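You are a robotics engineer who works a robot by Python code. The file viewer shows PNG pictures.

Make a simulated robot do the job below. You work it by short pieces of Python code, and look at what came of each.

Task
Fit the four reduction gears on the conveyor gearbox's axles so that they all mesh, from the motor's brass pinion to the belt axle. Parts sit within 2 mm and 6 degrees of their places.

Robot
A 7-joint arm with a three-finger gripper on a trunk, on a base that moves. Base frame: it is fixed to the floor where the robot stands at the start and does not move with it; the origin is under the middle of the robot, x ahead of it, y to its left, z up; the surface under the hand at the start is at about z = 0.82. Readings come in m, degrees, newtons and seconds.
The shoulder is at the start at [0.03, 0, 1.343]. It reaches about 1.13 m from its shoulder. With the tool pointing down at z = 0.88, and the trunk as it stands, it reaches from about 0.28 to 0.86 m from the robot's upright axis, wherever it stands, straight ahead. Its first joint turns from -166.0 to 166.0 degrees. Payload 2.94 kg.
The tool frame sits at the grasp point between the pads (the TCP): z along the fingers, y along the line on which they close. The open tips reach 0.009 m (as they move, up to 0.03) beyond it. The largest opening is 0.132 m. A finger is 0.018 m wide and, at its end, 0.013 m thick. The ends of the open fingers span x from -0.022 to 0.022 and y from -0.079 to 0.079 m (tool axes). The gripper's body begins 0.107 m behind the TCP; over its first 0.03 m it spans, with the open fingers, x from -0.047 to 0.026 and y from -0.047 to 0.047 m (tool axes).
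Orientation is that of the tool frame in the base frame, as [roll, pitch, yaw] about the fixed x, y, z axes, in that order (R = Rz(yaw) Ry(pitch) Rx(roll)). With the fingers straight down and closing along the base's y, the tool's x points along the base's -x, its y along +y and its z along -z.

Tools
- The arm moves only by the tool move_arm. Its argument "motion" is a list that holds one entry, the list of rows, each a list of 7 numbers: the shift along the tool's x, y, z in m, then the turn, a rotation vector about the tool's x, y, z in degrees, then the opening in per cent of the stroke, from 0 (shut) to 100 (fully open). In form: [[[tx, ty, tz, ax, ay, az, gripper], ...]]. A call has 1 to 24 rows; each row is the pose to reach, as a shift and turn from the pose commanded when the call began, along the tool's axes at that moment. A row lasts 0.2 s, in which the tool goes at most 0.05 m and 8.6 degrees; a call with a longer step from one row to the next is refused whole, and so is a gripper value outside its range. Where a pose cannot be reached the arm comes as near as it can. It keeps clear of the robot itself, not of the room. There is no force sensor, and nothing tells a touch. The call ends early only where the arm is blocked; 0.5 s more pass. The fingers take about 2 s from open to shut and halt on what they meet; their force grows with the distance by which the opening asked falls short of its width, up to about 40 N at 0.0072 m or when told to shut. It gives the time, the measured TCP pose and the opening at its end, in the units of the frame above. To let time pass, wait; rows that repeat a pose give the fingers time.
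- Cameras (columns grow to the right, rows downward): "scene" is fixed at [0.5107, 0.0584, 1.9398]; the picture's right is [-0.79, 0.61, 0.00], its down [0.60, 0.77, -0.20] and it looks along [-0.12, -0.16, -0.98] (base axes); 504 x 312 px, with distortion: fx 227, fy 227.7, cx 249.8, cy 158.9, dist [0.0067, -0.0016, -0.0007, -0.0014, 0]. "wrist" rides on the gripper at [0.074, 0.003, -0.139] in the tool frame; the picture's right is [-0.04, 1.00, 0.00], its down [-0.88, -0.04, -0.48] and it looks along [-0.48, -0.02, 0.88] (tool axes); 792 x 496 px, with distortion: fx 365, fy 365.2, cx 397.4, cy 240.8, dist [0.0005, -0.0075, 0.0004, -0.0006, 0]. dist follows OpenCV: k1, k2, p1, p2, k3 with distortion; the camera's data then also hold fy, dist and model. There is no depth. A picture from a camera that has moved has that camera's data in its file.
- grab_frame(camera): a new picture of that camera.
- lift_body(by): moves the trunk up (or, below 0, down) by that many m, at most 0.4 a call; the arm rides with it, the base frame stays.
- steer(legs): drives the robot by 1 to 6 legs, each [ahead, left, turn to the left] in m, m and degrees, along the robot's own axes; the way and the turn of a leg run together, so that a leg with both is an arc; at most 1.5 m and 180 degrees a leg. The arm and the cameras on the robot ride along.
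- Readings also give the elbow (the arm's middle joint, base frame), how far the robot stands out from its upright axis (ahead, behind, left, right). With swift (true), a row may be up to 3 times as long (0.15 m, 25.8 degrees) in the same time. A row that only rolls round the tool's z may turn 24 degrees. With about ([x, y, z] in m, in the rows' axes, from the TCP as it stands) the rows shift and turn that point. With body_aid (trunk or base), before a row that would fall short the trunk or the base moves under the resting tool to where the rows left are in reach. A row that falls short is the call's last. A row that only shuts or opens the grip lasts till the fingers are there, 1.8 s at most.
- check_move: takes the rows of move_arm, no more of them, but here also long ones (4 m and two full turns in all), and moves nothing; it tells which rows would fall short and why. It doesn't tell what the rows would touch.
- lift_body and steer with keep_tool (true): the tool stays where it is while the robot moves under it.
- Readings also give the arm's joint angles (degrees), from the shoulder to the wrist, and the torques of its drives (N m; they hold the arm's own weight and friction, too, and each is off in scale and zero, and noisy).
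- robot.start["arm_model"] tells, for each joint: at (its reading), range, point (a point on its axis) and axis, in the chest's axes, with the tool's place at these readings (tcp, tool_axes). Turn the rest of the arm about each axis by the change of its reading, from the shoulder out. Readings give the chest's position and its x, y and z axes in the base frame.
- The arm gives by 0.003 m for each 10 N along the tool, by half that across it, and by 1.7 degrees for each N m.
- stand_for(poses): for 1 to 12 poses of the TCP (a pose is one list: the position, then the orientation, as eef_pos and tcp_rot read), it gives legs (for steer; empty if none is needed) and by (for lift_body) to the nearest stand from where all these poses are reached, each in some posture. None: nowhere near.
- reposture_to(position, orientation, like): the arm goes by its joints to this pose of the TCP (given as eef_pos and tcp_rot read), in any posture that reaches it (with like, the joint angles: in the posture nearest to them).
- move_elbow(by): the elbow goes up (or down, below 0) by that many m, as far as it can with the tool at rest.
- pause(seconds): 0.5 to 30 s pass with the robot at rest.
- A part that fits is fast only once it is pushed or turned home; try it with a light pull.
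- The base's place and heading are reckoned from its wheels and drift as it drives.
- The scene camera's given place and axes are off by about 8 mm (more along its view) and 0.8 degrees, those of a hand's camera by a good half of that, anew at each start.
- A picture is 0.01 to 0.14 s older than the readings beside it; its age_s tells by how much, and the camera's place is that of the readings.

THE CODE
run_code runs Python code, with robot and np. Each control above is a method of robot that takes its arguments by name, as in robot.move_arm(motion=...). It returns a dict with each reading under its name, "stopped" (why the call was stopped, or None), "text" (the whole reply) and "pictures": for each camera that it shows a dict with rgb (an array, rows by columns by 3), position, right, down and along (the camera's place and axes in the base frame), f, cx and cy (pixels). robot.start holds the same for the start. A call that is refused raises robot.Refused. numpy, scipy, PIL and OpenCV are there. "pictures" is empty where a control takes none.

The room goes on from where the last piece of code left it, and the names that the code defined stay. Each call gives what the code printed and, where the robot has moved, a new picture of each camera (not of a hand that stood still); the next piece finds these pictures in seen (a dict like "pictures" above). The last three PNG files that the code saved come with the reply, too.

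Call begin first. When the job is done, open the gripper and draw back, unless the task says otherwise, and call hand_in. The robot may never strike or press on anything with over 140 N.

Request:
begin()

```text
The code runs in /workdir/runs/start0.
time: 0.0
eef_pos: [0.2645, -0.4534, 1.1375]
tcp_rot: [179.9, -0.1, -180.0]
gripper_width: 0.1322
joint angles: [62.7, 9.4, 31.9, 100.0, 0.0, 38.6, -62.8]
joint torques: [-1.65, -32.63, -18.62, -5.6, -0.16, -0.26, 0.03]
elbow: [0.1281, -0.1938, 1.7034]
trunk travel left (down, up): [-0.407, 0.133]
robot x, y, heading: [-0.0033, 0.0012, -0.1]
stands out: [0.326, 0.27, 0.27, 0.541]
chest position: [0.002, -0.0025, 1.3428]
chest axes: [[1.0, 0.0, -0.0022], [0.0, 1.0, 0.0024], [0.0022, -0.0024, 1.0]]
at 0 s; pictures: scene, wrist
```

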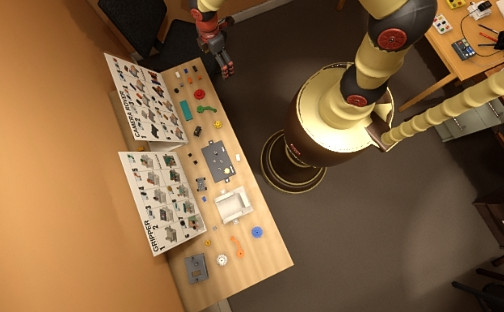

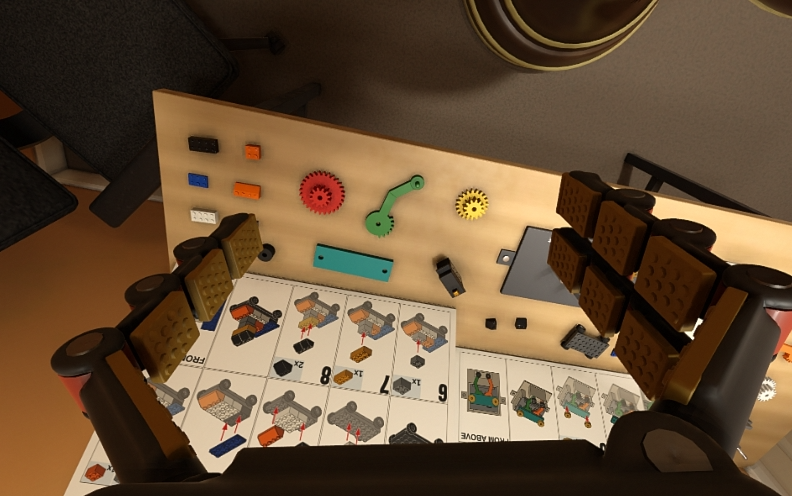

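```python
import cv2, json
from PIL import Image
s=robot.start
for k,v in s.items():
    if k not in('pictures',): print(k, v)
for n,p in s['pictures'].items():
    print(n,{k:v for k,v in p.items() if k!='rgb'})
im=Image.fromarray(s['pictures']['scene']['rgb']).crop((90,30,310,312)); im.resize((880,1128),Image.LANCZOS).save('a.png')
im=Image.fromarray(s['pictures']['wrist']['rgb']); im.resize((1584,992),Image.LANCZOS).save('b.png')
```

```text
stopped None
text time: 0.0
eef_pos: [0.2645, -0.4534, 1.1375]
tcp_rot: [179.9, -0.1, -180.0]
gripper_width: 0.1322
joint angles: [62.7, 9.4, 31.9, 100.0, 0.0, 38.6, -62.8]
joint torques: [-1.65, -32.63, -18.62, -5.6, -0.16, -0.26, 0.03]
elbow: [0.1281, -0.1938, 1.7034]
trunk travel left (down, up): [-0.407, 0.133]
robot x, y, heading: [-0.0033, 0.0012, -0.1]
stands out: [0.326, 0.27, 0.27, 0.541]
chest position: [0.002, -0.0025, 1.3428]
chest axes: [[1.0, 0.0, -0.0022], [0.0, 1.0, 0.0024], [0.0022, -0.0024, 1.0]]
time 0.0
eef_pos [0.2645, -0.4534, 1.1375]
tcp_rot [179.9, -0.1, -180.0]
gripper_width 0.1322
joint angles [62.7, 9.4, 31.9, 100.0, 0.0, 38.6, -62.8]
joint torques [-1.65, -32.63, -18.62, -5.6, -0.16, -0.26, 0.03]
elbow [0.1281, -0.1938, 1.7034]
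trunk travel left (down, up) [-0.407, 0.133]
robot x, y, heading [-0.0033, 0.0012, -0.1]
stands out [0.326, 0.27, 0.27, 0.541]
chest position [0.002, -0.0025, 1.3428]
chest axes [[1.0, 0.0, -0.0022], [0.0, 1.0, 0.0024], [0.0022, -0.0024, 1.0]]
arm_model {'at': [62.73, 9.43, 31.89, 100.01, 0.04, 38.57, -62.76], 'range': [[-164.0, 164.0], [-84.0, 118.0], [-26.0, 95.0], [2.0, 147.0], [-164.0, 164.0], [-115.0, 115.0], [-172.0, 172.0]], 'point': [[0.0274, 0.0028, -0.1769], [0.027, 0.0033, 0.0011], [0.0433, -0.0287, 0.2218], [0.1249, -0.1874, 0.3629], [0.1778, -0.2898, 0.2861], [0.2586, -0.4462, 0.0675], [0.2589, -0.4465, -0.0025]], 'axis': [[0.0022, -0.0024, -1.0], [0.8888, 0.4582, 0.0009], [0.8888, 0.4582, 0.0009], [0.8888, 0.4582, 0.0009], [0.2881, -0.5573, -0.7787], [0.8891, 0.4578, 0.0013], [0.0034, -0.0038, -1.0]], 'slides': [False, False, False, False, False, False, False], 'tcp': [0.2596, -0.4472, -0.2005], 'tool_axes': [[-1.0, 0.0, -0.0034], [0.0, 1.0, -0.0038], [0.0034, -0.0038, -1.0]]}
scene {'position': array([0.5107, 0.0584, 1.9398]), 'right': array([-0.7889,  0.6146,  0.    ]), 'down': array([ 0.6023,  0.7731, -0.1987]), 'along': array([-0.1221, -0.1568, -0.9801]), 'f': 227.0, 'cx': 249.8, 'cy': 158.9, 'fy': 227.7, 'dist': array([ 0.0067, -0.0016, -0.0007, -0.0014,  0.    ]), 'model': 'radial', 'age_s': 0.032}
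wrist {'position': array([ 0.1893, -0.449 ,  1.2771]), 'right': array([0.0454, 0.999 , 0.003 ]), 'down': array([ 0.8792, -0.0413,  0.4747]), 'along': array([ 0.4743, -0.0189, -0.8801]), 'f': 365.0, 'cx': 397.4, 'cy': 240.8, 'fy': 365.2, 'dist': array([ 0.0005, -0.0075,  0.0004, -0.0006,  0.    ]), 'model': 'radial', 'age_s': 0.043}
at 0 s; pictures: a.png, b.png
```

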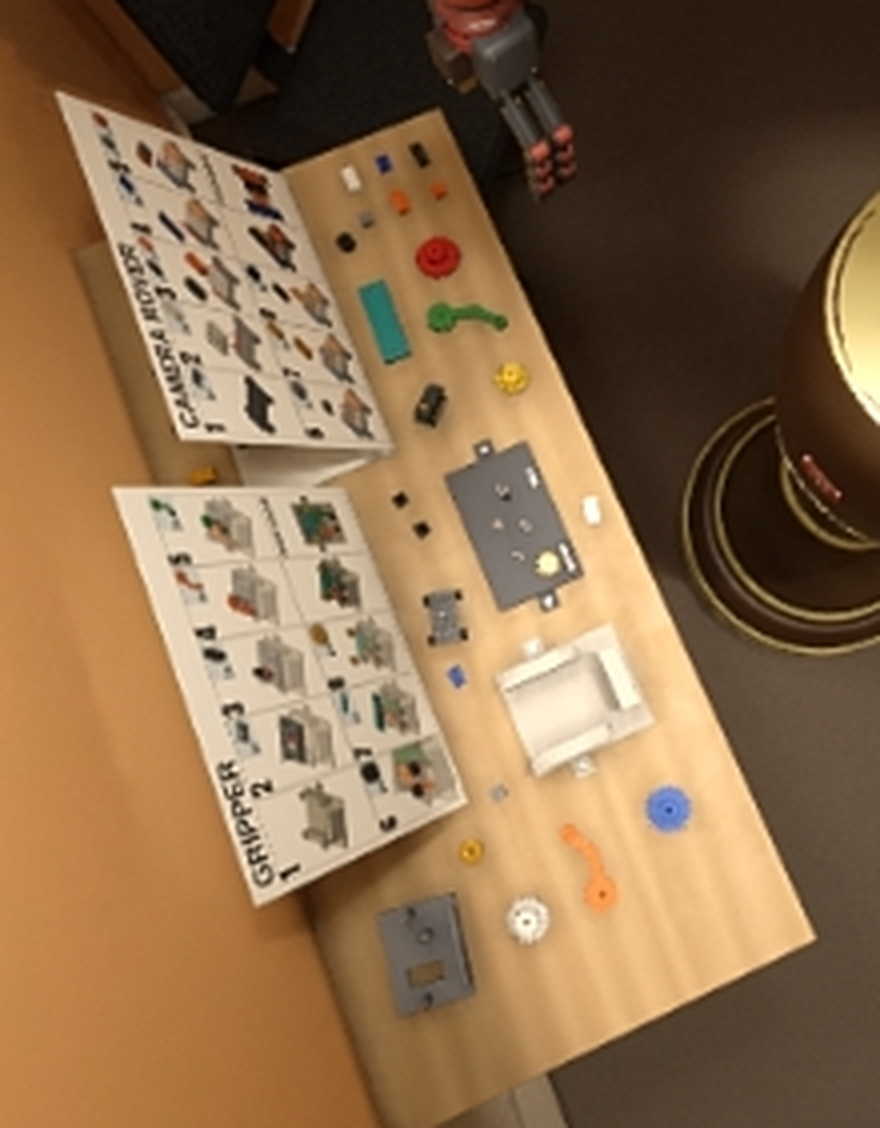

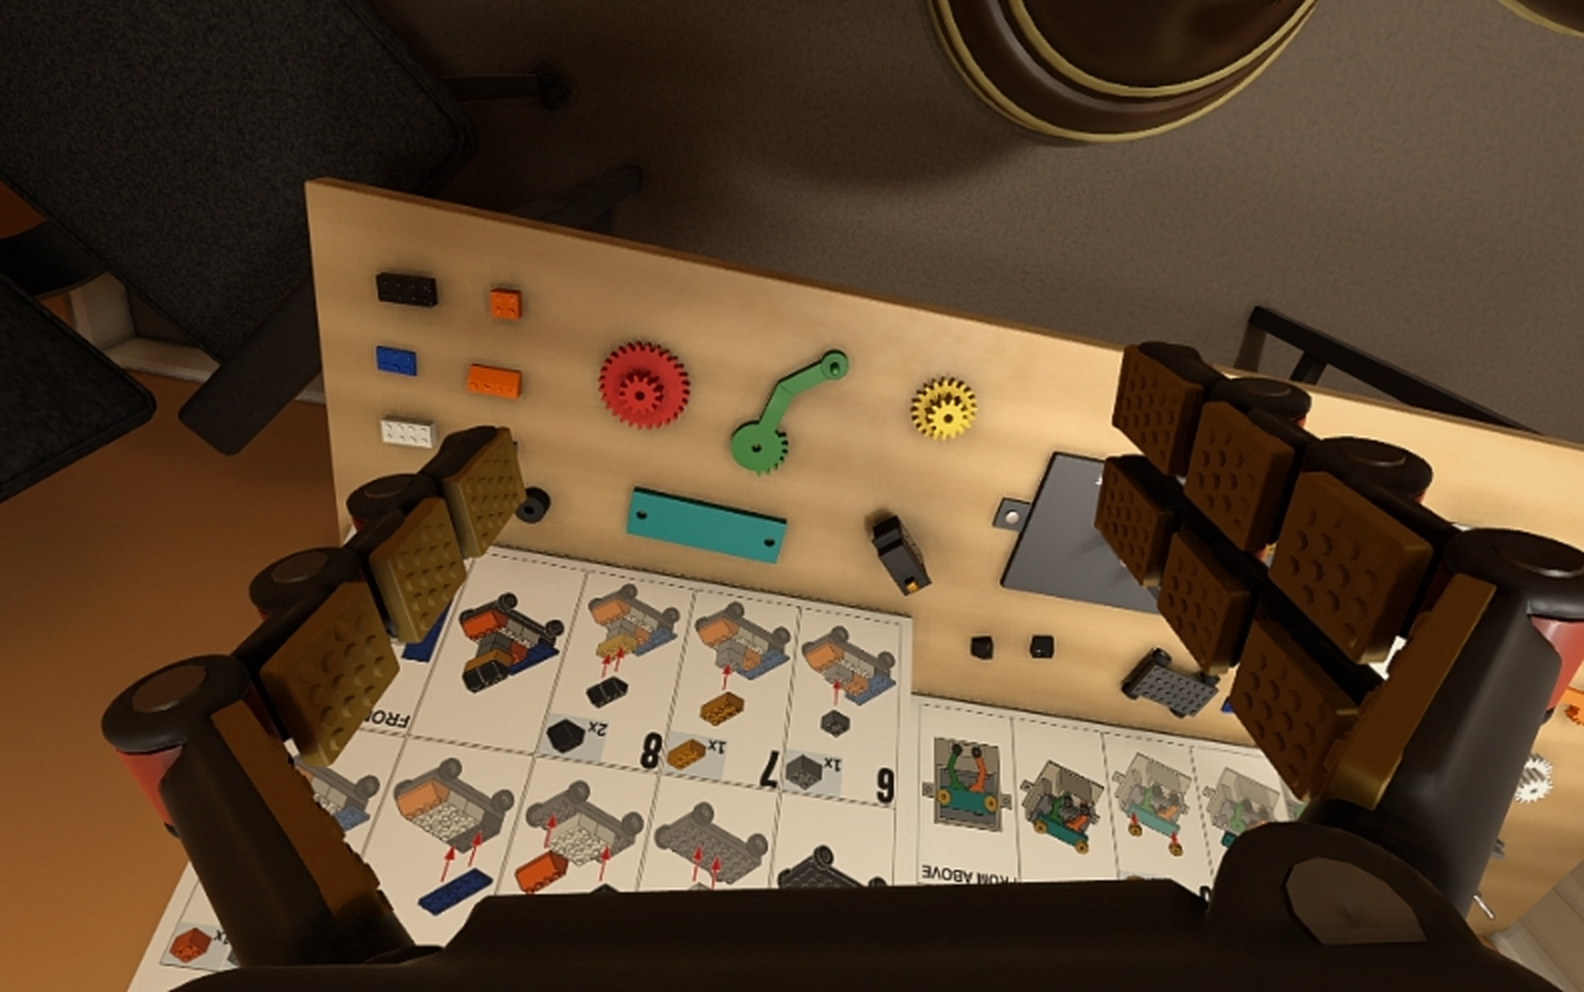

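```python
from scipy.spatial.transform import Rotation as Rot
import time
def K_of(p): return np.array([[p['f'],0,p['cx']],[0,p.get('fy',p['f']),p['cy']],[0,0,1.]])
def Rc(p):
    M=np.array([p['right'],p['down'],p['along']]).T
    U,_,Vt=np.linalg.svd(M); return U@Vt
def ray(p,u,v):
    x=cv2.undistortPoints(np.array([[[u,v]]],float),K_of(p),np.array(p['dist'],float))[0,0]
    d=Rc(p)@np.array([x[0],x[1],1.]); return d/np.linalg.norm(d)
def unproj(p,u,v,z):
    d=ray(p,u,v); o=np.array(p['position']); return o+d*(z-o[2])/d[2]
def proj(p,P):
    P=np.atleast_2d(P).astype(float); Pc=(P-np.array(p['position']))@Rc(p)
    uv,_=cv2.projectPoints(Pc,np.zeros(3),np.zeros(3),K_of(p),np.array(p['dist'],float)); return uv[:,0,:]
sc=s['pictures']['scene']; w0=s['pictures']['wrist']
def S(u,v,z=0.83): return unproj(sc,90+u/4-0.375,30+v/4-0.375,z).round(3)
for n,(u,v) in dict(red=(437,257),yellow=(512,377),blue=(668,809),white=(528,920),orange=(470,851),plate=(513,526),pinion=(547,563),ax1=(503,490),ax2=(524,526),ax3=(497,524),ax4=(517,557),c1=(441,108),c2=(815,938),c3=(75,250)).items(): print(n,S(u,v))
for n,(u,v) in dict(red=(322,193),yellow=(472,204),corner=(153,91)).items(): print(n,unproj(w0,u,v,0.83))
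print('cards', S(58,94,1.1),S(115,490,1.1),S(255,903,1.1),S(392,447,.82),S(465,803,.82),S(345,490,.82))
```

```text
red [ 0.37 -0.56  0.83]
yellow [ 0.39  -0.365  0.83 ]
blue [0.561 0.175 0.83 ]
white [0.762 0.172 0.83 ]
orange [0.771 0.07  0.83 ]
plate [ 0.505 -0.208  0.83 ]
pinion [ 0.499 -0.145  0.83 ]
ax1 [ 0.487 -0.252  0.83 ]
ax2 [ 0.494 -0.199  0.83 ]
ax3 [ 0.519 -0.222  0.83 ]
ax4 [ 0.524 -0.173  0.83 ]
c1 [ 0.238 -0.736  0.83 ]
c2 [0.515 0.388 0.83 ]
c3 [ 0.74 -0.86  0.83]
red [ 0.35520465 -0.55322012  0.83      ]
yellow [ 0.37971174 -0.35762707  0.83      ]
corner [ 0.22345526 -0.72779925  0.83      ]
cards [ 0.608 -0.797  1.1  ] [ 0.782 -0.402  1.1  ] [ 0.879 -0.013  1.1  ] [ 0.566 -0.387  0.82 ] [0.746 0.023 0.82 ] [ 0.645 -0.378  0.82 ]
at 0 s; pictures: none, as the robot has not moved
```

```python
state={'r':robot.start,'grip':100}
def RofR(r): return Rot.from_euler('xyz',r['tcp_rot'],degrees=True).as_matrix()
def pose(): r=state['r']; return np.array(r['eef_pos']),RofR(r)
R0=np.diag([-1.,1,-1])
def Rdown(yaw=0,tilt=0):
    # yaw about base z ; tilt about tool y (positive: fingers swing toward the camera side = camera looks more straight down)
    return Rot.from_euler('z',yaw,degrees=True).as_matrix()@R0@Rot.from_euler('y',tilt,degrees=True).as_matrix()
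def rows_to(P,R,grip,step=0.04,astep=7,hold=0,frm=None):
    p0,Ra=frm if frm is not None else pose()
    d=Ra.T@(np.array(P)-p0); rv=Rot.from_matrix(Ra.T@R).as_rotvec(degrees=True)
    n=max(1,int(np.ceil(max(np.linalg.norm(d)/step,np.linalg.norm(rv)/astep))))
    rows=[[*(d*i/n),*(rv*i/n),grip] for i in range(1,n+1)]
    rows+= [rows[-1]]*hold
    return [[float(x) for x in r] for r in rows]
def show(r):
    print('t',r['time'],'pos',r['eef_pos'],'rot',r['tcp_rot'],'w',r['gripper_width'],'stopped',r['stopped'])
def goto(P,R,grip=None,step=0.04,astep=7,hold=0,quiet=False,**kw):
    if grip is None: grip=state['grip']
    state['grip']=grip
    while True:
        rows=rows_to(P,R,grip,step,astep,hold)
        more=len(rows)>24
        r=robot.move_arm(motion=[rows[:24]],**kw); state['r']=r
        if not more or r['stopped']: break
    if not quiet: show(r)
    return r
P=[0.45,-0.22,1.02]
print(Rdown(0,10))
print(robot.check_move(motion=[rows_to(P,Rdown(-13,10),100)])['text'])
r=goto([0.42,-0.22,1.137],Rdown(-13,10)); r=goto([0.42,-0.20,1.0],Rdown(-13,10)); print(r['text'])
```

```text
[[-0.98480775  0.         -0.17364818]
 [ 0.          1.          0.        ]
 [ 0.17364818  0.         -0.98480775]]
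every row is in reach
t 2.8 pos [0.4187, -0.2198, 1.139] rot [-179.8, -10.0, 167.0] w 0.1322 stopped None
t 4.2 pos [0.421, -0.1976, 1.0] rot [180.0, -9.8, 166.9] w 0.1322 stopped None
time: 4.2
eef_pos: [0.421, -0.1976, 1.0]
tcp_rot: [180.0, -9.8, 166.9]
gripper_width: 0.1322
joint angles: [25.9, 19.0, 40.0, 99.1, -3.9, 31.4, -9.3]
joint torques: [-1.87, -35.71, -17.19, -3.33, -0.08, 0.04, -0.2]
elbow: [0.2872, -0.1265, 1.633]
joints allow a turn about the tool's z of: [180.0, -160.0]
trunk travel left (down, up): [-0.407, 0.133]
robot x, y, heading: [-0.0033, 0.0012, -0.1]
stands out: [0.527, 0.27, 0.27, 0.29]
chest position: [0.0057, -0.0002, 1.3431]
chest axes: [[1.0, 0.0, -0.004], [0.0, 1.0, 0.0008], [0.004, -0.0008, 1.0]]
at 4 s; pictures: scene, wrist
```

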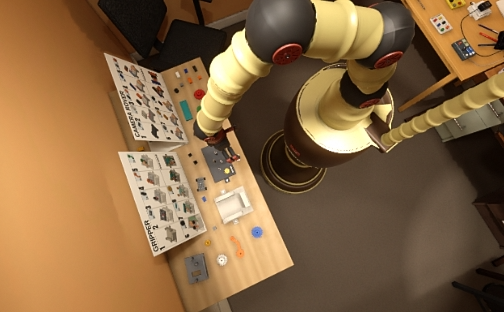

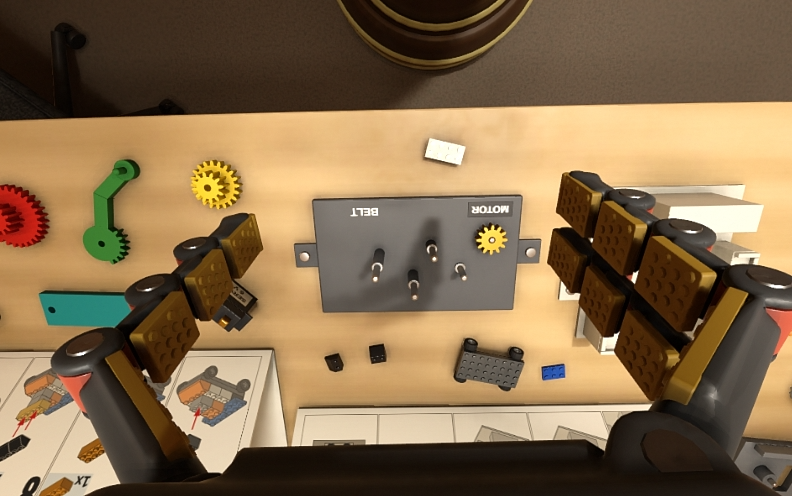

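```python
views={}
def grab(name,crop=None,scale=4,fn='a.png'):
    r=robot.grab_frame(camera='wrist'); p=r['pictures']['wrist']; 
    p=dict(p); p['tcp']=np.array(state['r']['eef_pos']); p['R']=RofR(state['r']); p['w']=state['r']['gripper_width']
    views[name]=p
    if crop: zoom(p,crop,scale,fn)
    return p
def zoom(p,crop,scale=4,fn='a.png',pts=None):
    x0,y0,x1,y1=[int(c) for c in crop]
    im=Image.fromarray(p['rgb']).crop((x0,y0,x1,y1)).resize((int((x1-x0)*scale),int((y1-y0)*scale)),Image.BICUBIC)
    a=np.array(im)
    if pts is not None:
        for q in pts:
            cv2.circle(a,(int(round((q[0]-x0+.5)*scale-.5)),int(round((q[1]-y0+.5)*scale-.5))),1,(0,255,0),-1)
    Image.fromarray(a).save(fn)
grab('v1',(290,180,550,330),5,'a.png')
r=goto([0.46,-0.205,0.93],Rdown(-13,10))
grab('v2',(240,120,600,360),4,'b.png')
print(r['text'])
```

```text
t 5.4 pos [0.4588, -0.2044, 0.9298] rot [180.0, -9.8, 166.9] w 0.1322 stopped None
time: 5.4
eef_pos: [0.4588, -0.2044, 0.9298]
tcp_rot: [180.0, -9.8, 166.9]
gripper_width: 0.1322
joint angles: [24.6, 30.3, 40.5, 89.5, -3.7, 29.3, -8.1]
joint torques: [-1.36, -40.86, -17.2, -3.28, -0.02, 0.0, -0.19]
elbow: [0.3374, -0.1408, 1.5703]
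joints allow a turn about the tool's z of: [180.0, -160.0]
trunk travel left (down, up): [-0.407, 0.133]
robot x, y, heading: [-0.0033, 0.0012, -0.1]
stands out: [0.566, 0.27, 0.27, 0.295]
chest position: [0.006, -0.0028, 1.3426]
chest axes: [[1.0, 0.0, -0.0044], [0.0, 1.0, 0.0009], [0.0044, -0.0009, 1.0]]
at 5 s; pictures: scene, wrist, a.png, b.png
```

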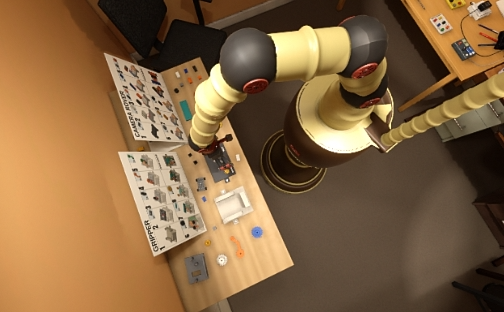

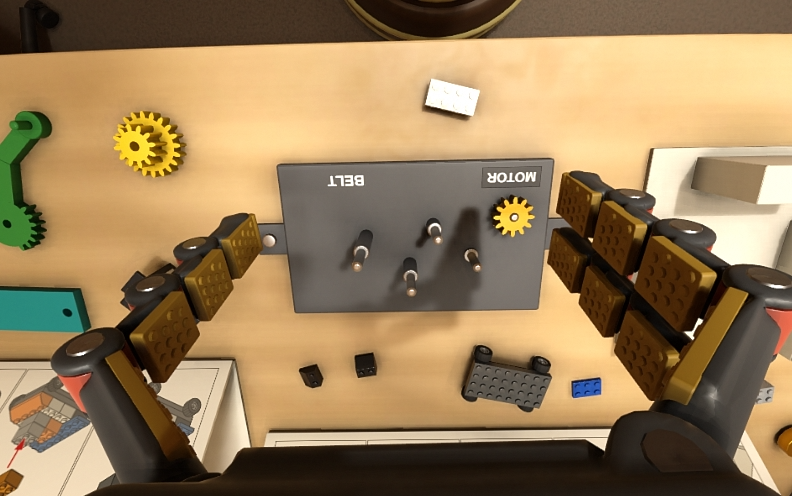

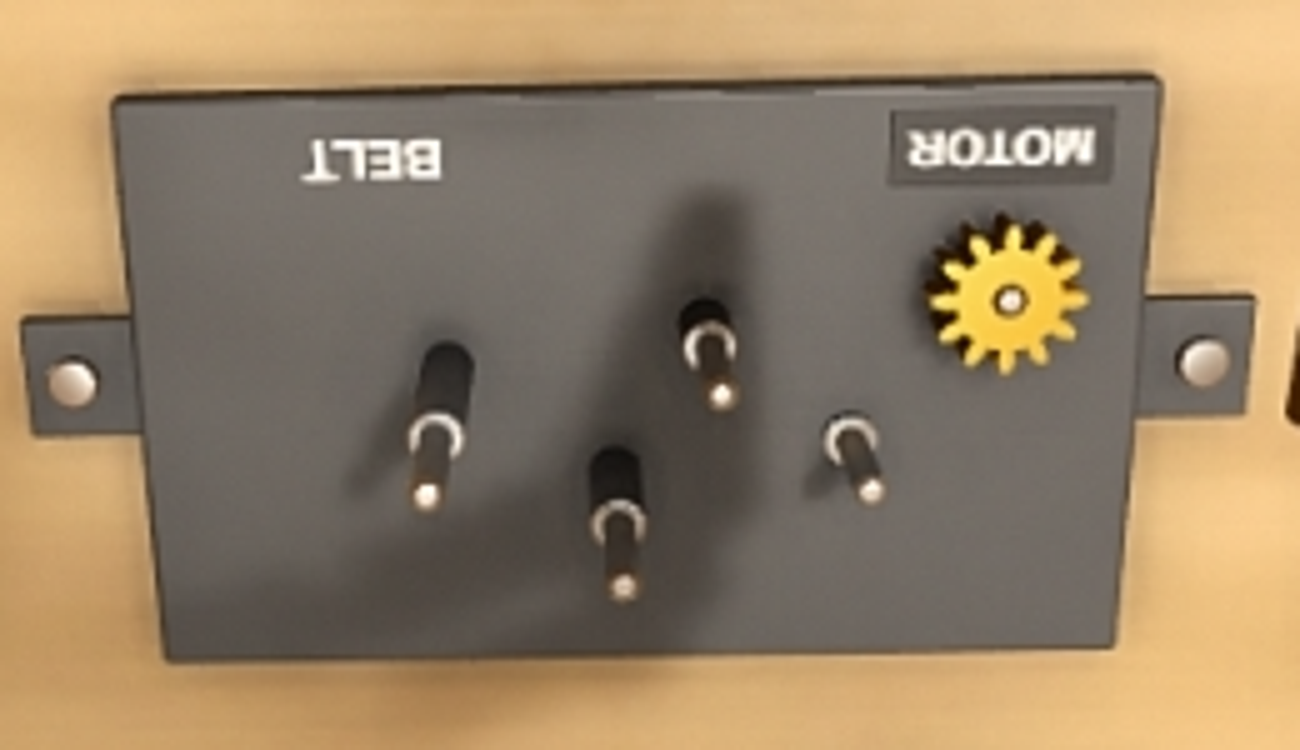

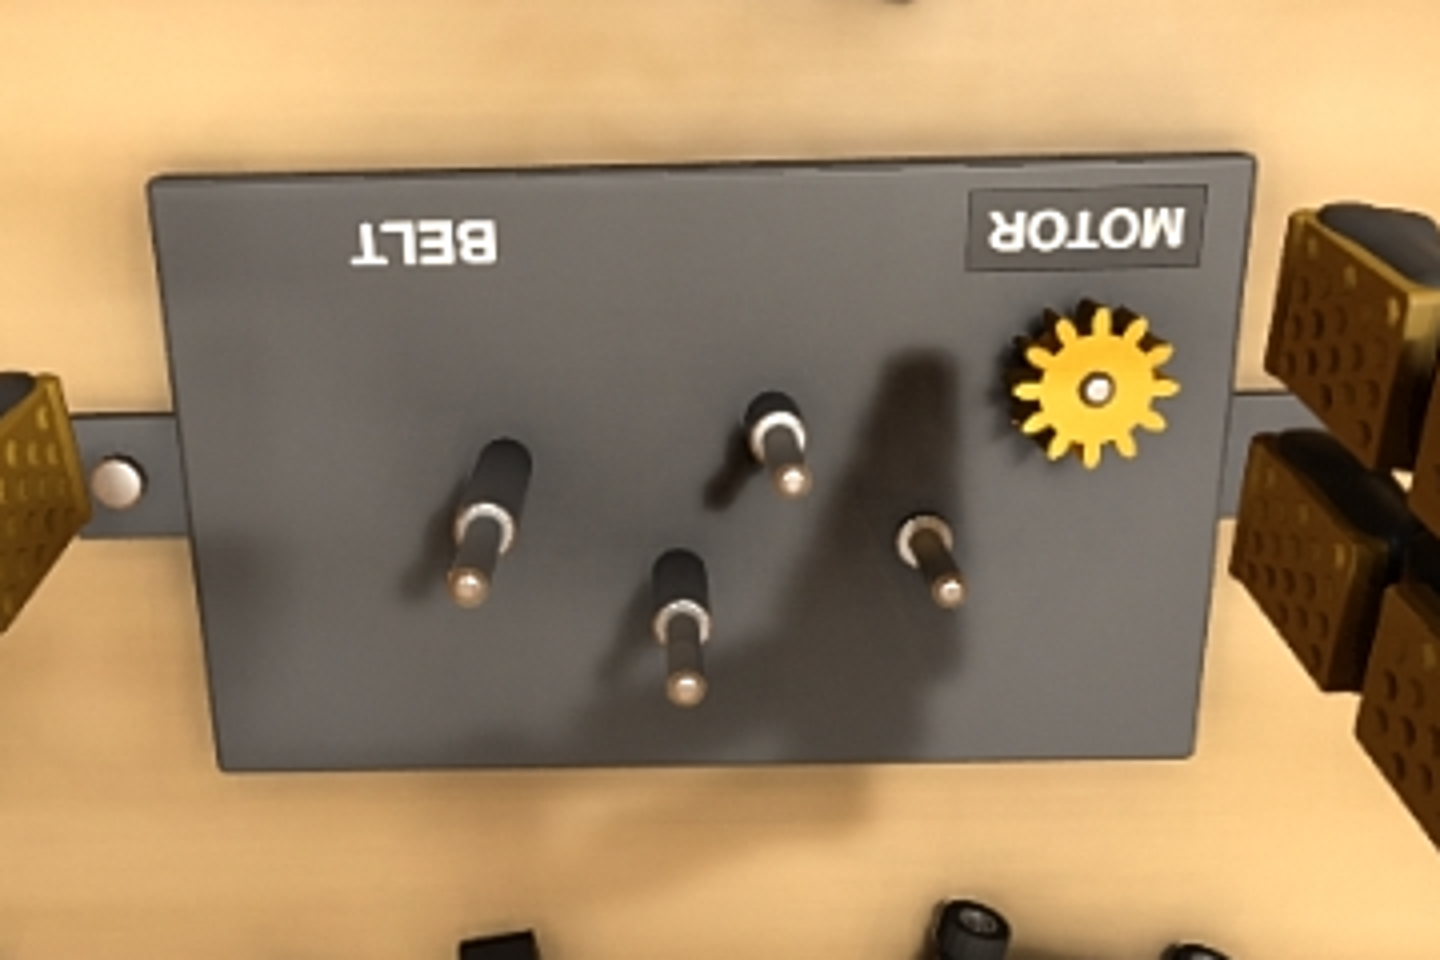

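```python
C=np.array([0.495,-0.21,0.845])
def look(C,yaw,tilt,dist,roll=0,off=(0,0)):
    # pose such that point C lies at 'dist' on the camera's axis (offset in m)
    R=Rdown(yaw,tilt)@Rot.from_euler('x',roll,degrees=True).as_matrix()
    cam=np.array([0.074,0.003,-0.139]); al=np.array([-0.48,-0.02,0.88]); al/=np.linalg.norm(al)
    pt=cam+al*dist+np.array([off[0],off[1],0])
    return np.array(C)-R@pt,R
plan=[(-13,25,0.26,0),(-13,-5,0.26,0),(30,10,0.26,0),(70,10,0.26,0),(-55,10,0.26,0),(-95,10,0.26,0),(-13,12,0.27,15),(-13,12,0.27,-15)]
for a in plan:
    P,R=look(C,*a); print(a,P.round(3), 'wrist at',(P-R[:,2]*0.25).round(3), robot.check_move(motion=[rows_to(P,R,100,step=.2,astep=30)])['text'])
```

```text
(-13, 25, 0.26, 0) [ 0.488 -0.206  0.947] wrist at [ 0.591 -0.23   1.174] every row is in reach
(-13, -5, 0.26, 0) [ 0.439 -0.195  0.929] wrist at [ 0.418 -0.19   1.179] every row is in reach
(30, 10, 0.26, 0) [ 0.464 -0.225  0.942] wrist at [ 0.502 -0.204  1.188] every row is in reach
(70, 10, 0.26, 0) [ 0.481 -0.241  0.942] wrist at [ 0.496 -0.201  1.188] every row is in reach
(-55, 10, 0.26, 0) [ 0.477 -0.181  0.942] wrist at [ 0.502 -0.216  1.188] every row is in reach
(-95, 10, 0.26, 0) [ 0.5   -0.176  0.942] wrist at [ 0.496 -0.219  1.188] every row is in reach
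(-13, 12, 0.27, 15) [ 0.468 -0.175  0.948] wrist at [ 0.531 -0.124  1.185] every row is in reach
(-13, 12, 0.27, -15) [ 0.456 -0.225  0.95 ] wrist at [ 0.491 -0.299  1.186] every row is in reach
at 5 s; pictures: scene, wrist
```

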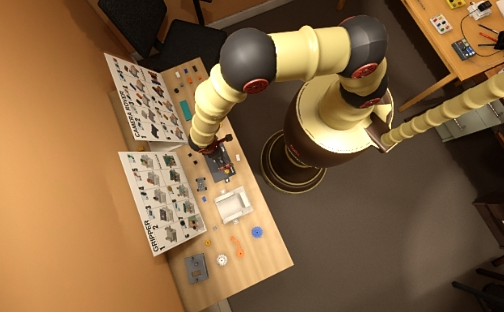

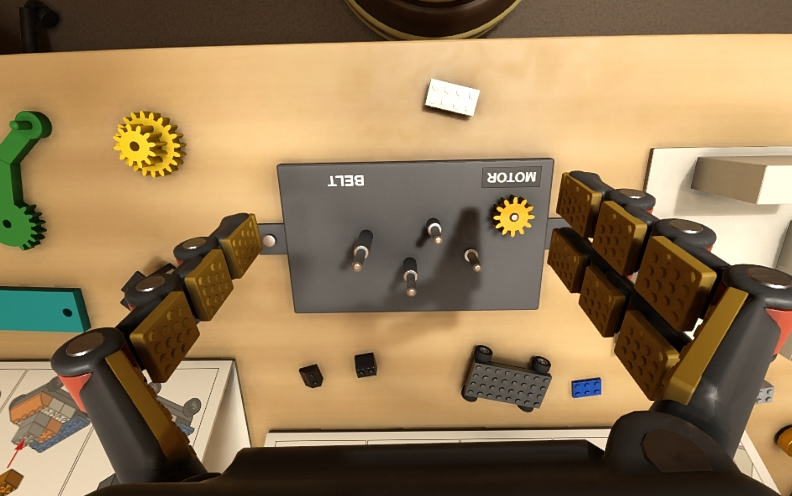

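```python
order=[0,1,6,7,2,3,4,5]
for i in order:
    a=plan[i]; P,R=look(C,*a)
    r=goto(P,R,hold=1)
    if r['stopped']: break
    grab('c%d'%i)
ims=[cv2.resize(views['c%d'%i]['rgb'],None,fx=.66,fy=.66,interpolation=cv2.INTER_AREA) for i in range(8)]
ims.append(np.zeros_like(ims[0]))
Image.fromarray(np.vstack([np.hstack(ims[i*3:i*3+3]) for i in range(3)])).save('a.png')
```

```text
t 6.7 pos [0.4887, -0.2074, 0.9467] rot [180.0, -25.3, 167.4] w 0.1322 stopped None
t 8.1 pos [0.4394, -0.1942, 0.9313] rot [179.7, 5.2, 166.7] w 0.1322 stopped None
t 9.5 pos [0.47, -0.1752, 0.9463] rot [-164.6, -12.3, 166.8] w 0.1322 stopped None
t 11.2 pos [0.4541, -0.2252, 0.9487] rot [164.6, -11.9, 167.3] w 0.1322 stopped None
t 13.9 pos [0.4625, -0.2253, 0.9431] rot [179.9, -9.8, -150.2] w 0.1322 stopped None
t 15.5 pos [0.4821, -0.2399, 0.9413] rot [-180.0, -10.1, -109.5] w 0.1322 stopped None
t 19.5 pos [0.4789, -0.1825, 0.941] rot [-179.9, -10.0, 124.5] w 0.1322 stopped None
t 21.3 pos [0.4998, -0.1757, 0.9422] rot [-179.7, -9.9, 85.2] w 0.1322 stopped None
at 21 s; pictures: scene, wrist, a.png
```

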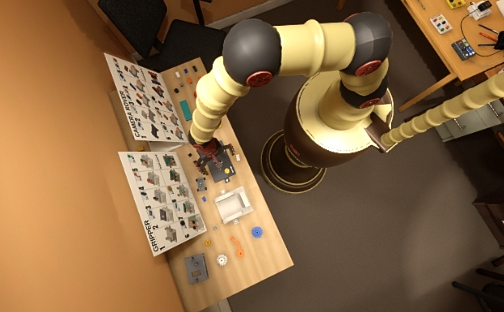

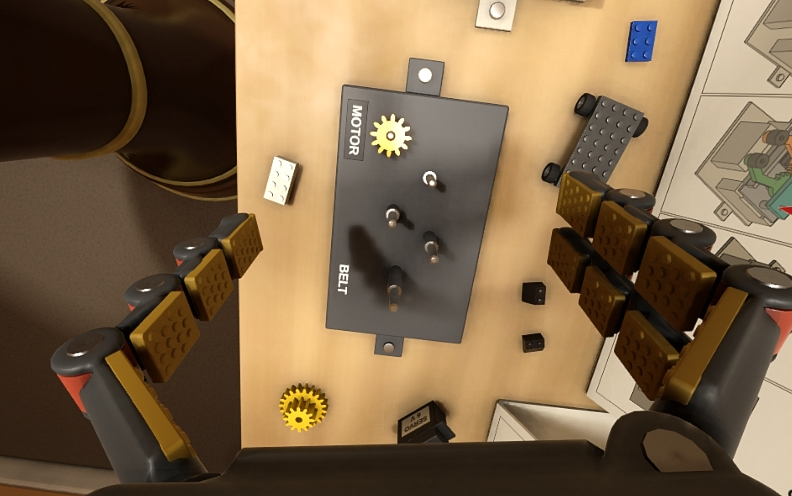

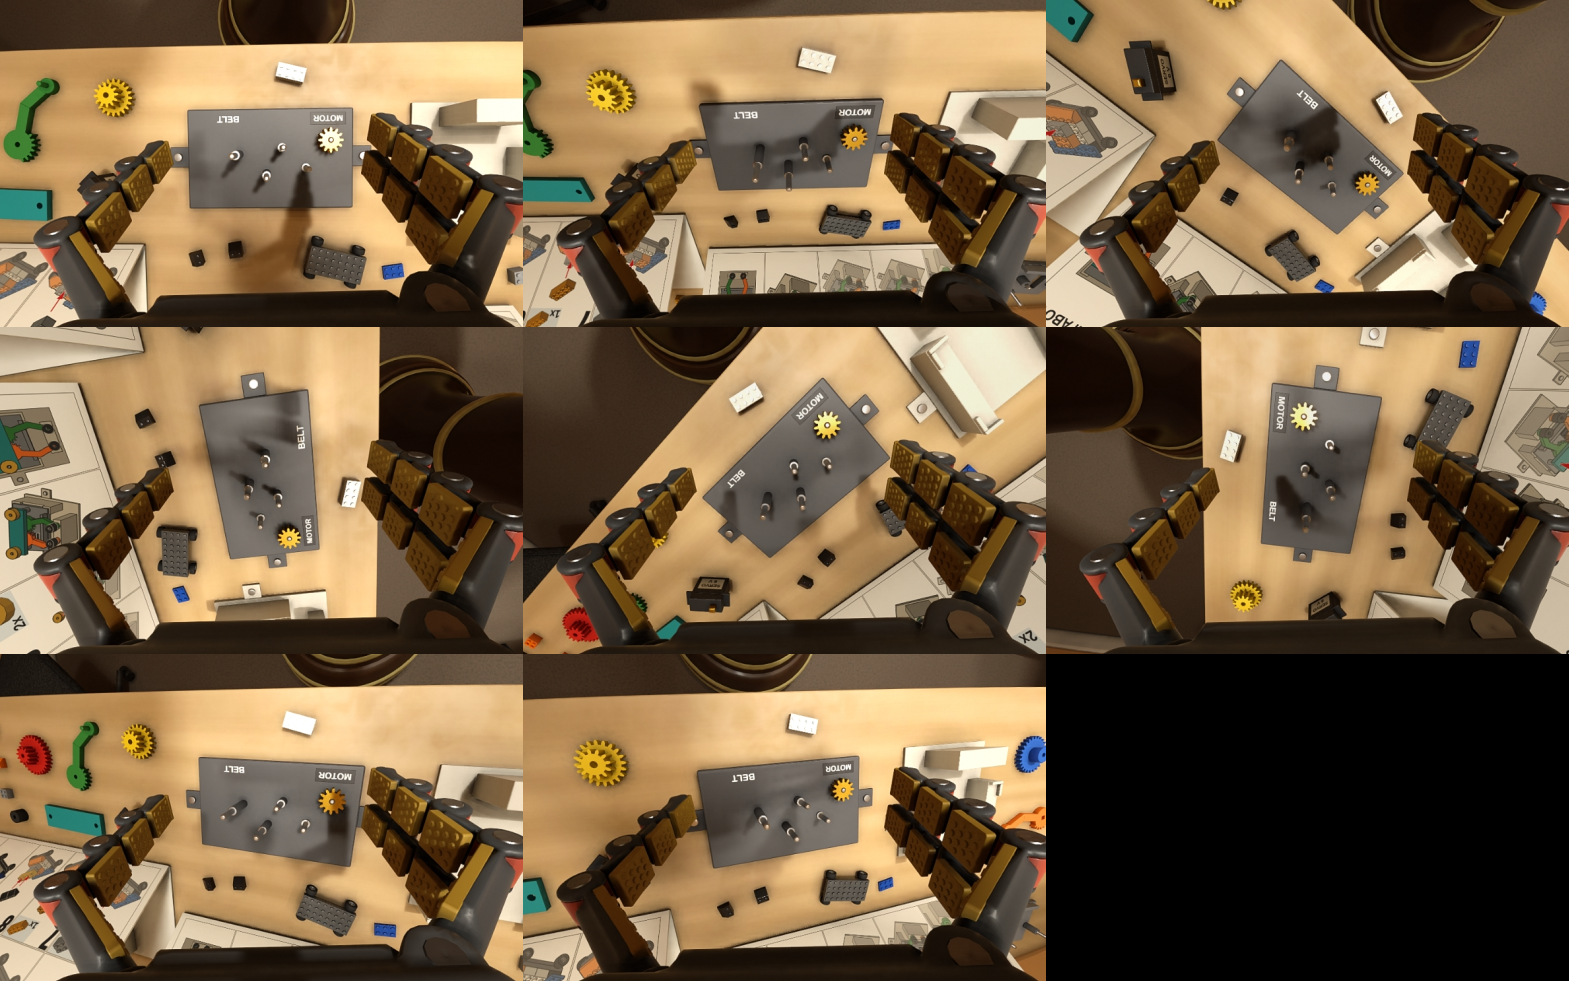

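```python
for n,p in views.items():
    print(n, (p['R'].T@(p['position']-p['tcp'])).round(4), Rot.from_matrix(p['R'].T@Rc(p)).as_rotvec(degrees=True).round(2))
# gripper mask (open)
gm=np.full((496,792),255,np.uint8)
cv2.fillPoly(gm,[np.array([(40,345),(120,280),(170,240),(250,205),(270,250),(235,310),(200,360),(190,420),(215,455),(235,440),(600,432),(620,400),(545,265),(552,165),(600,165),(720,222),(792,262),(792,496),(60,496)])],0)
sift=cv2.SIFT_create(contrastThreshold=0.02)
def feats(p,mask=gm):
    g=cv2.cvtColor(p['rgb'],cv2.COLOR_RGB2GRAY); g=cv2.resize(g,None,fx=2,fy=2,interpolation=cv2.INTER_CUBIC)
    k,d=sift.detectAndCompute(g,cv2.resize(mask,None,fx=2,fy=2,interpolation=cv2.INTER_NEAREST))
    uv=np.array([q.pt for q in k]); uv=(uv-0.25+0.5)/2-0.5
    d=np.sqrt(d/d.sum(1,keepdims=True))
    return uv,d.astype(np.float32),np.array([q.size for q in k])/2
def rays(p,uv):
    x=cv2.undistortPoints(np.array(uv,float).reshape(-1,1,2),K_of(p),np.array(p['dist'],float))[:,0]
    d=np.c_[x,np.ones(len(x))]@Rc(p).T; return d/np.linalg.norm(d,axis=1,keepdims=True)
def tri(os_,ds):
    A=np.zeros((3,3));b=np.zeros(3)
    for o,d in zip(os_,ds):
        M=np.eye(3)-np.outer(d,d);A+=M;b+=M@o
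    return np.linalg.solve(A+1e-9*np.eye(3),b)
F={n:feats(p) for n,p in views.items()}
print({n:len(f[0]) for n,f in F.items()})
def build_tracks(names):
    bf=cv2.BFMatcher(); par={}
    def find(a):
        while par.setdefault(a,a)!=a: a=par[a]
        return a
    for i,a in enumerate(names):
        for b in names[i+1:]:
            m=bf.knnMatch(F[a][1],F[b][1],k=2)
            m=[x[0] for x in m if x[0].distance<0.75*x[1].distance and F[a][2][x[0].queryIdx]<12]
            if len(m)<8: continue
            ua=F[a][0][[x.queryIdx for x in m]]; ub=F[b][0][[x.trainIdx for x in m]]
            da=rays(views[a],ua); db=rays(views[b],ub)
            for x,d1,d2,q1,q2 in zip(m,da,db,ua,ub):
                X=tri([views[a]['position'],views[b]['position']],[d1,d2])
                if not(0.76<X[2]<1.15): continue
                if np.linalg.norm(proj(views[a],X)[0]-q1)<8 and np.linalg.norm(proj(views[b],X)[0]-q2)<8:
                    par[find((a,x.queryIdx))]=find((b,x.trainIdx))
    T={}
    for k in list(par): T.setdefault(find(k),[]).append(k)
    out=[]
    for t in T.values():
        if len(set(a for a,_ in t))==len(t) and len(t)>=3: out.append([(a,F[a][0][i]) for a,i in t])
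    return out
names=list(views)
tracks=build_tracks(names); print(len(tracks), {n:sum(any(a==n for a,_ in t) for t in tracks) for n in names})
```

```text
v1 [ 0.0745  0.0025 -0.1402] [-21.92 -22.8   90.42]
v2 [ 0.0737  0.0033 -0.1388] [-21.75 -22.68  90.45]
c0 [ 0.0747  0.0037 -0.1386] [-21.93 -22.77  90.39]
c1 [ 0.0755  0.0047 -0.1386] [-21.73 -22.97  90.41]
c6 [ 0.0778  0.0033 -0.1391] [-21.9  -22.79  90.36]
c7 [ 0.0754  0.0042 -0.1404] [-21.92 -22.93  90.46]
c2 [ 0.0736  0.0058 -0.1409] [-21.89 -23.03  90.4 ]
c3 [ 0.0755  0.0042 -0.1387] [-22.07 -22.82  90.48]
c4 [ 0.0776  0.0011 -0.1407] [-21.91 -22.71  90.25]
c5 [ 0.0756  0.0005 -0.1392] [-21.97 -23.03  90.46]
{'v1': 1951, 'v2': 1730, 'c0': 1619, 'c1': 2584, 'c6': 2480, 'c7': 2044, 'c2': 2937, 'c3': 2699, 'c4': 1771, 'c5': 2444}
449 {'v1': 247, 'v2': 254, 'c0': 181, 'c1': 212, 'c6': 200, 'c7': 208, 'c2': 203, 'c3': 154, 'c4': 139, 'c5': 145}
at 21 s; pictures: none, as the robot has not moved
```

```python
from scipy.optimize import least_squares
from scipy.sparse import lil_matrix
def undist(p,uv): return cv2.undistortPoints(np.array(uv,float).reshape(-1,1,2),K_of(p),np.array(p['dist'],float))[:,0]
def BA(names,tracks,sp=0.001,sr=0.15,fixmount=None,verbose=True):
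    nv=len(names); idx={n:i for i,n in enumerate(names)}
    R_=np.array([Rc(views[n]) for n in names]); P_=np.array([views[n]['position'] for n in names])
    X0=np.array([tri([views[a]['position'] for a,_ in t],[rays(views[a],u)[0] for a,u in t]) for t in tracks])
    vi=np.array([idx[a] for t in tracks for a,_ in t]); ti=np.array([j for j,t in enumerate(tracks) for _ in t])
    ob=np.array([undist(views[a],u)[0] for t in tracks for a,u in t])
    def unpack(x):
        m=x[:6]; e=x[6:6+6*nv].reshape(nv,6); X=X0+x[6+6*nv:].reshape(-1,3)*1e-3
        if fixmount is not None: m=fixmount
        R=R_@Rot.from_rotvec(m[3:],degrees=True).as_matrix()@Rot.from_rotvec(e[:,3:],degrees=True).as_matrix()
        P=P_+R_@(m[:3]*1e-3)+e[:,:3]*1e-3
        return m,e,X,R,P
    def res(x):
        m,e,X,R,P=unpack(x)
        Pc=np.einsum('nji,nj->ni',R[vi],X[ti]-P[vi])
        r=(Pc[:,:2]/Pc[:,2:]-ob)*365/0.3
        nr=np.linalg.norm(r,axis=1,keepdims=True)+1e-9
        r=r*np.sqrt(4*np.log1p((nr/2)**2))/nr
        return np.r_[r.ravel(),(e[:,:3]*1e-3/sp).ravel(),(e[:,3:]/sr).ravel(),x[:3]/5,x[3:6]/0.5]
    n=6+6*nv+3*len(tracks); no=len(vi)
    J=lil_matrix((2*no+6*nv+6,n),dtype=int)
    for k in range(no):
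        J[2*k:2*k+2,:6]=1; J[2*k:2*k+2,6+6*vi[k]:12+6*vi[k]]=1; o=6+6*nv+3*ti[k]; J[2*k:2*k+2,o:o+3]=1
    for i in range(nv):
        for c in range(3):
            J[2*no+3*i+c,6+6*i+c]=1; J[2*no+3*nv+3*i+c,9+6*i+c]=1
    for c in range(6): J[2*no+6*nv+c,c]=1
    from scipy.optimize._numdiff import approx_derivative, group_columns
    from scipy.sparse.linalg import spsolve
    from scipy.sparse import identity
    J=J.tocsr(); grp=group_columns(J); x=np.zeros(n); lam=1e-3; c=(res(x)**2).sum()
    for it in range(60):
        Jm=approx_derivative(res,x,method='2-point',abs_step=1e-5,sparsity=(J,grp)); r=res(x)
        H=(Jm.T@Jm).tocsc(); g=Jm.T@r
        for k in range(8):
            dx=-spsolve(H+lam*identity(n,format='csc'),g); c2=(res(x+dx)**2).sum()
            if c2<c: break
            lam*=10
        if c2>=c: break
        x=x+dx; lam/=5; done=c-c2<1e-3; c=c2
        if done: break
    m,e,X,R,P=unpack(x)
    Pc=np.einsum('nji,nj->ni',R[vi],X[ti]-P[vi]); err=np.linalg.norm(Pc[:,:2]/Pc[:,2:]-ob,axis=1)*365
    if verbose:
        print('it',it,'cost',c,'median px',np.median(err),'mount',m.round(2))
        for n_,ee in zip(names,e): print(n_,ee.round(2))
    out={}
    for i,n_ in enumerate(names):
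        q=dict(views[n_]); q['position']=P[i]; q['right'],q['down'],q['along']=R[i].T; out[n_]=q
    return m,out,X,err
t0=time.time(); mount,V,X,err=BA(names,tracks); print(time.time()-t0)
```

```text
it 59 cost 8584.7220510116 median px 0.20460048759082614 mount [-2.3   3.13  0.6   0.42 -0.21 -0.08]
v1 [-0.57 -0.53 -0.14  0.13  0.03 -0.  ]
v2 [-0.4   0.05  0.5  -0.09  0.05 -0.01]
c0 [-0.81 -0.31  1.08 -0.09  0.06  0.09]
c1 [-0.8  -0.77  0.41 -0.05  0.06 -0.02]
c6 [ 1.16  0.55  0.05 -0.03  0.01  0.01]
c7 [ 0.15  0.6  -0.29  0.05  0.03 -0.08]
c2 [-0.13 -0.88 -1.31  0.08  0.08  0.03]
c3 [ 0.19  1.44  0.22  0.07 -0.07 -0.12]
c4 [ 0.73  0.07 -0.77 -0.09 -0.21  0.13]
c5 [ 0.51 -0.2   0.27  0.05 -0.06 -0.03]
5.243142366409302
at 21 s; pictures: none, as the robot has not moved
```

```python
def px(crop,scale,x,y): return np.array([crop[0]+(x+.5)/scale-.5,crop[1]+(y+.5)/scale-.5])
def tri_obs(obs,VV=None):
    VV=VV or V
    X=tri([VV[a]['position'] for a,_ in obs],[rays(VV[a],u)[0] for a,u in obs])
    return X,[round(float(np.linalg.norm(proj(VV[a],X)[0]-u)),2) for a,u in obs]
def sheet(names,center,half,scale,fn,pts=None,cols=3,VV=None):
    VV=VV or V; tiles=[]; crops={}
    for n in names:
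        p=VV[n]; c=proj(p,center)[0]; x0,y0=int(c[0]-half[0]),int(c[1]-half[1]); crops[n]=(x0,y0)
        a=np.array(Image.fromarray(p['rgb']).crop((x0,y0,x0+2*half[0],y0+2*half[1])).resize((2*half[0]*scale,2*half[1]*scale),Image.BICUBIC))
        if pts is not None:
            for q in proj(p,pts): cv2.circle(a,(int(round((q[0]-x0+.5)*scale-.5)),int(round((q[1]-y0+.5)*scale-.5))),1,(0,255,0),-1)
        cv2.putText(a,n,(3,14),0,0.5,(0,255,255),1); tiles.append(a)
    while len(tiles)%cols: tiles.append(np.zeros_like(tiles[0]))
    Image.fromarray(np.vstack([np.hstack(tiles[i:i+cols]) for i in range(0,len(tiles),cols)])).save(fn)
    return crops
cr=sheet(['c1','c6','c7','c2','c3','c5'],[0.495,-0.21,0.85],(85,75),4,'a.png',cols=2); print(cr)
```

```text
{'c1': (315, 169), 'c6': (313, 169), 'c7': (317, 171), 'c2': (313, 168), 'c3': (314, 165), 'c5': (321, 168)}
at 21 s; pictures: a.png
```

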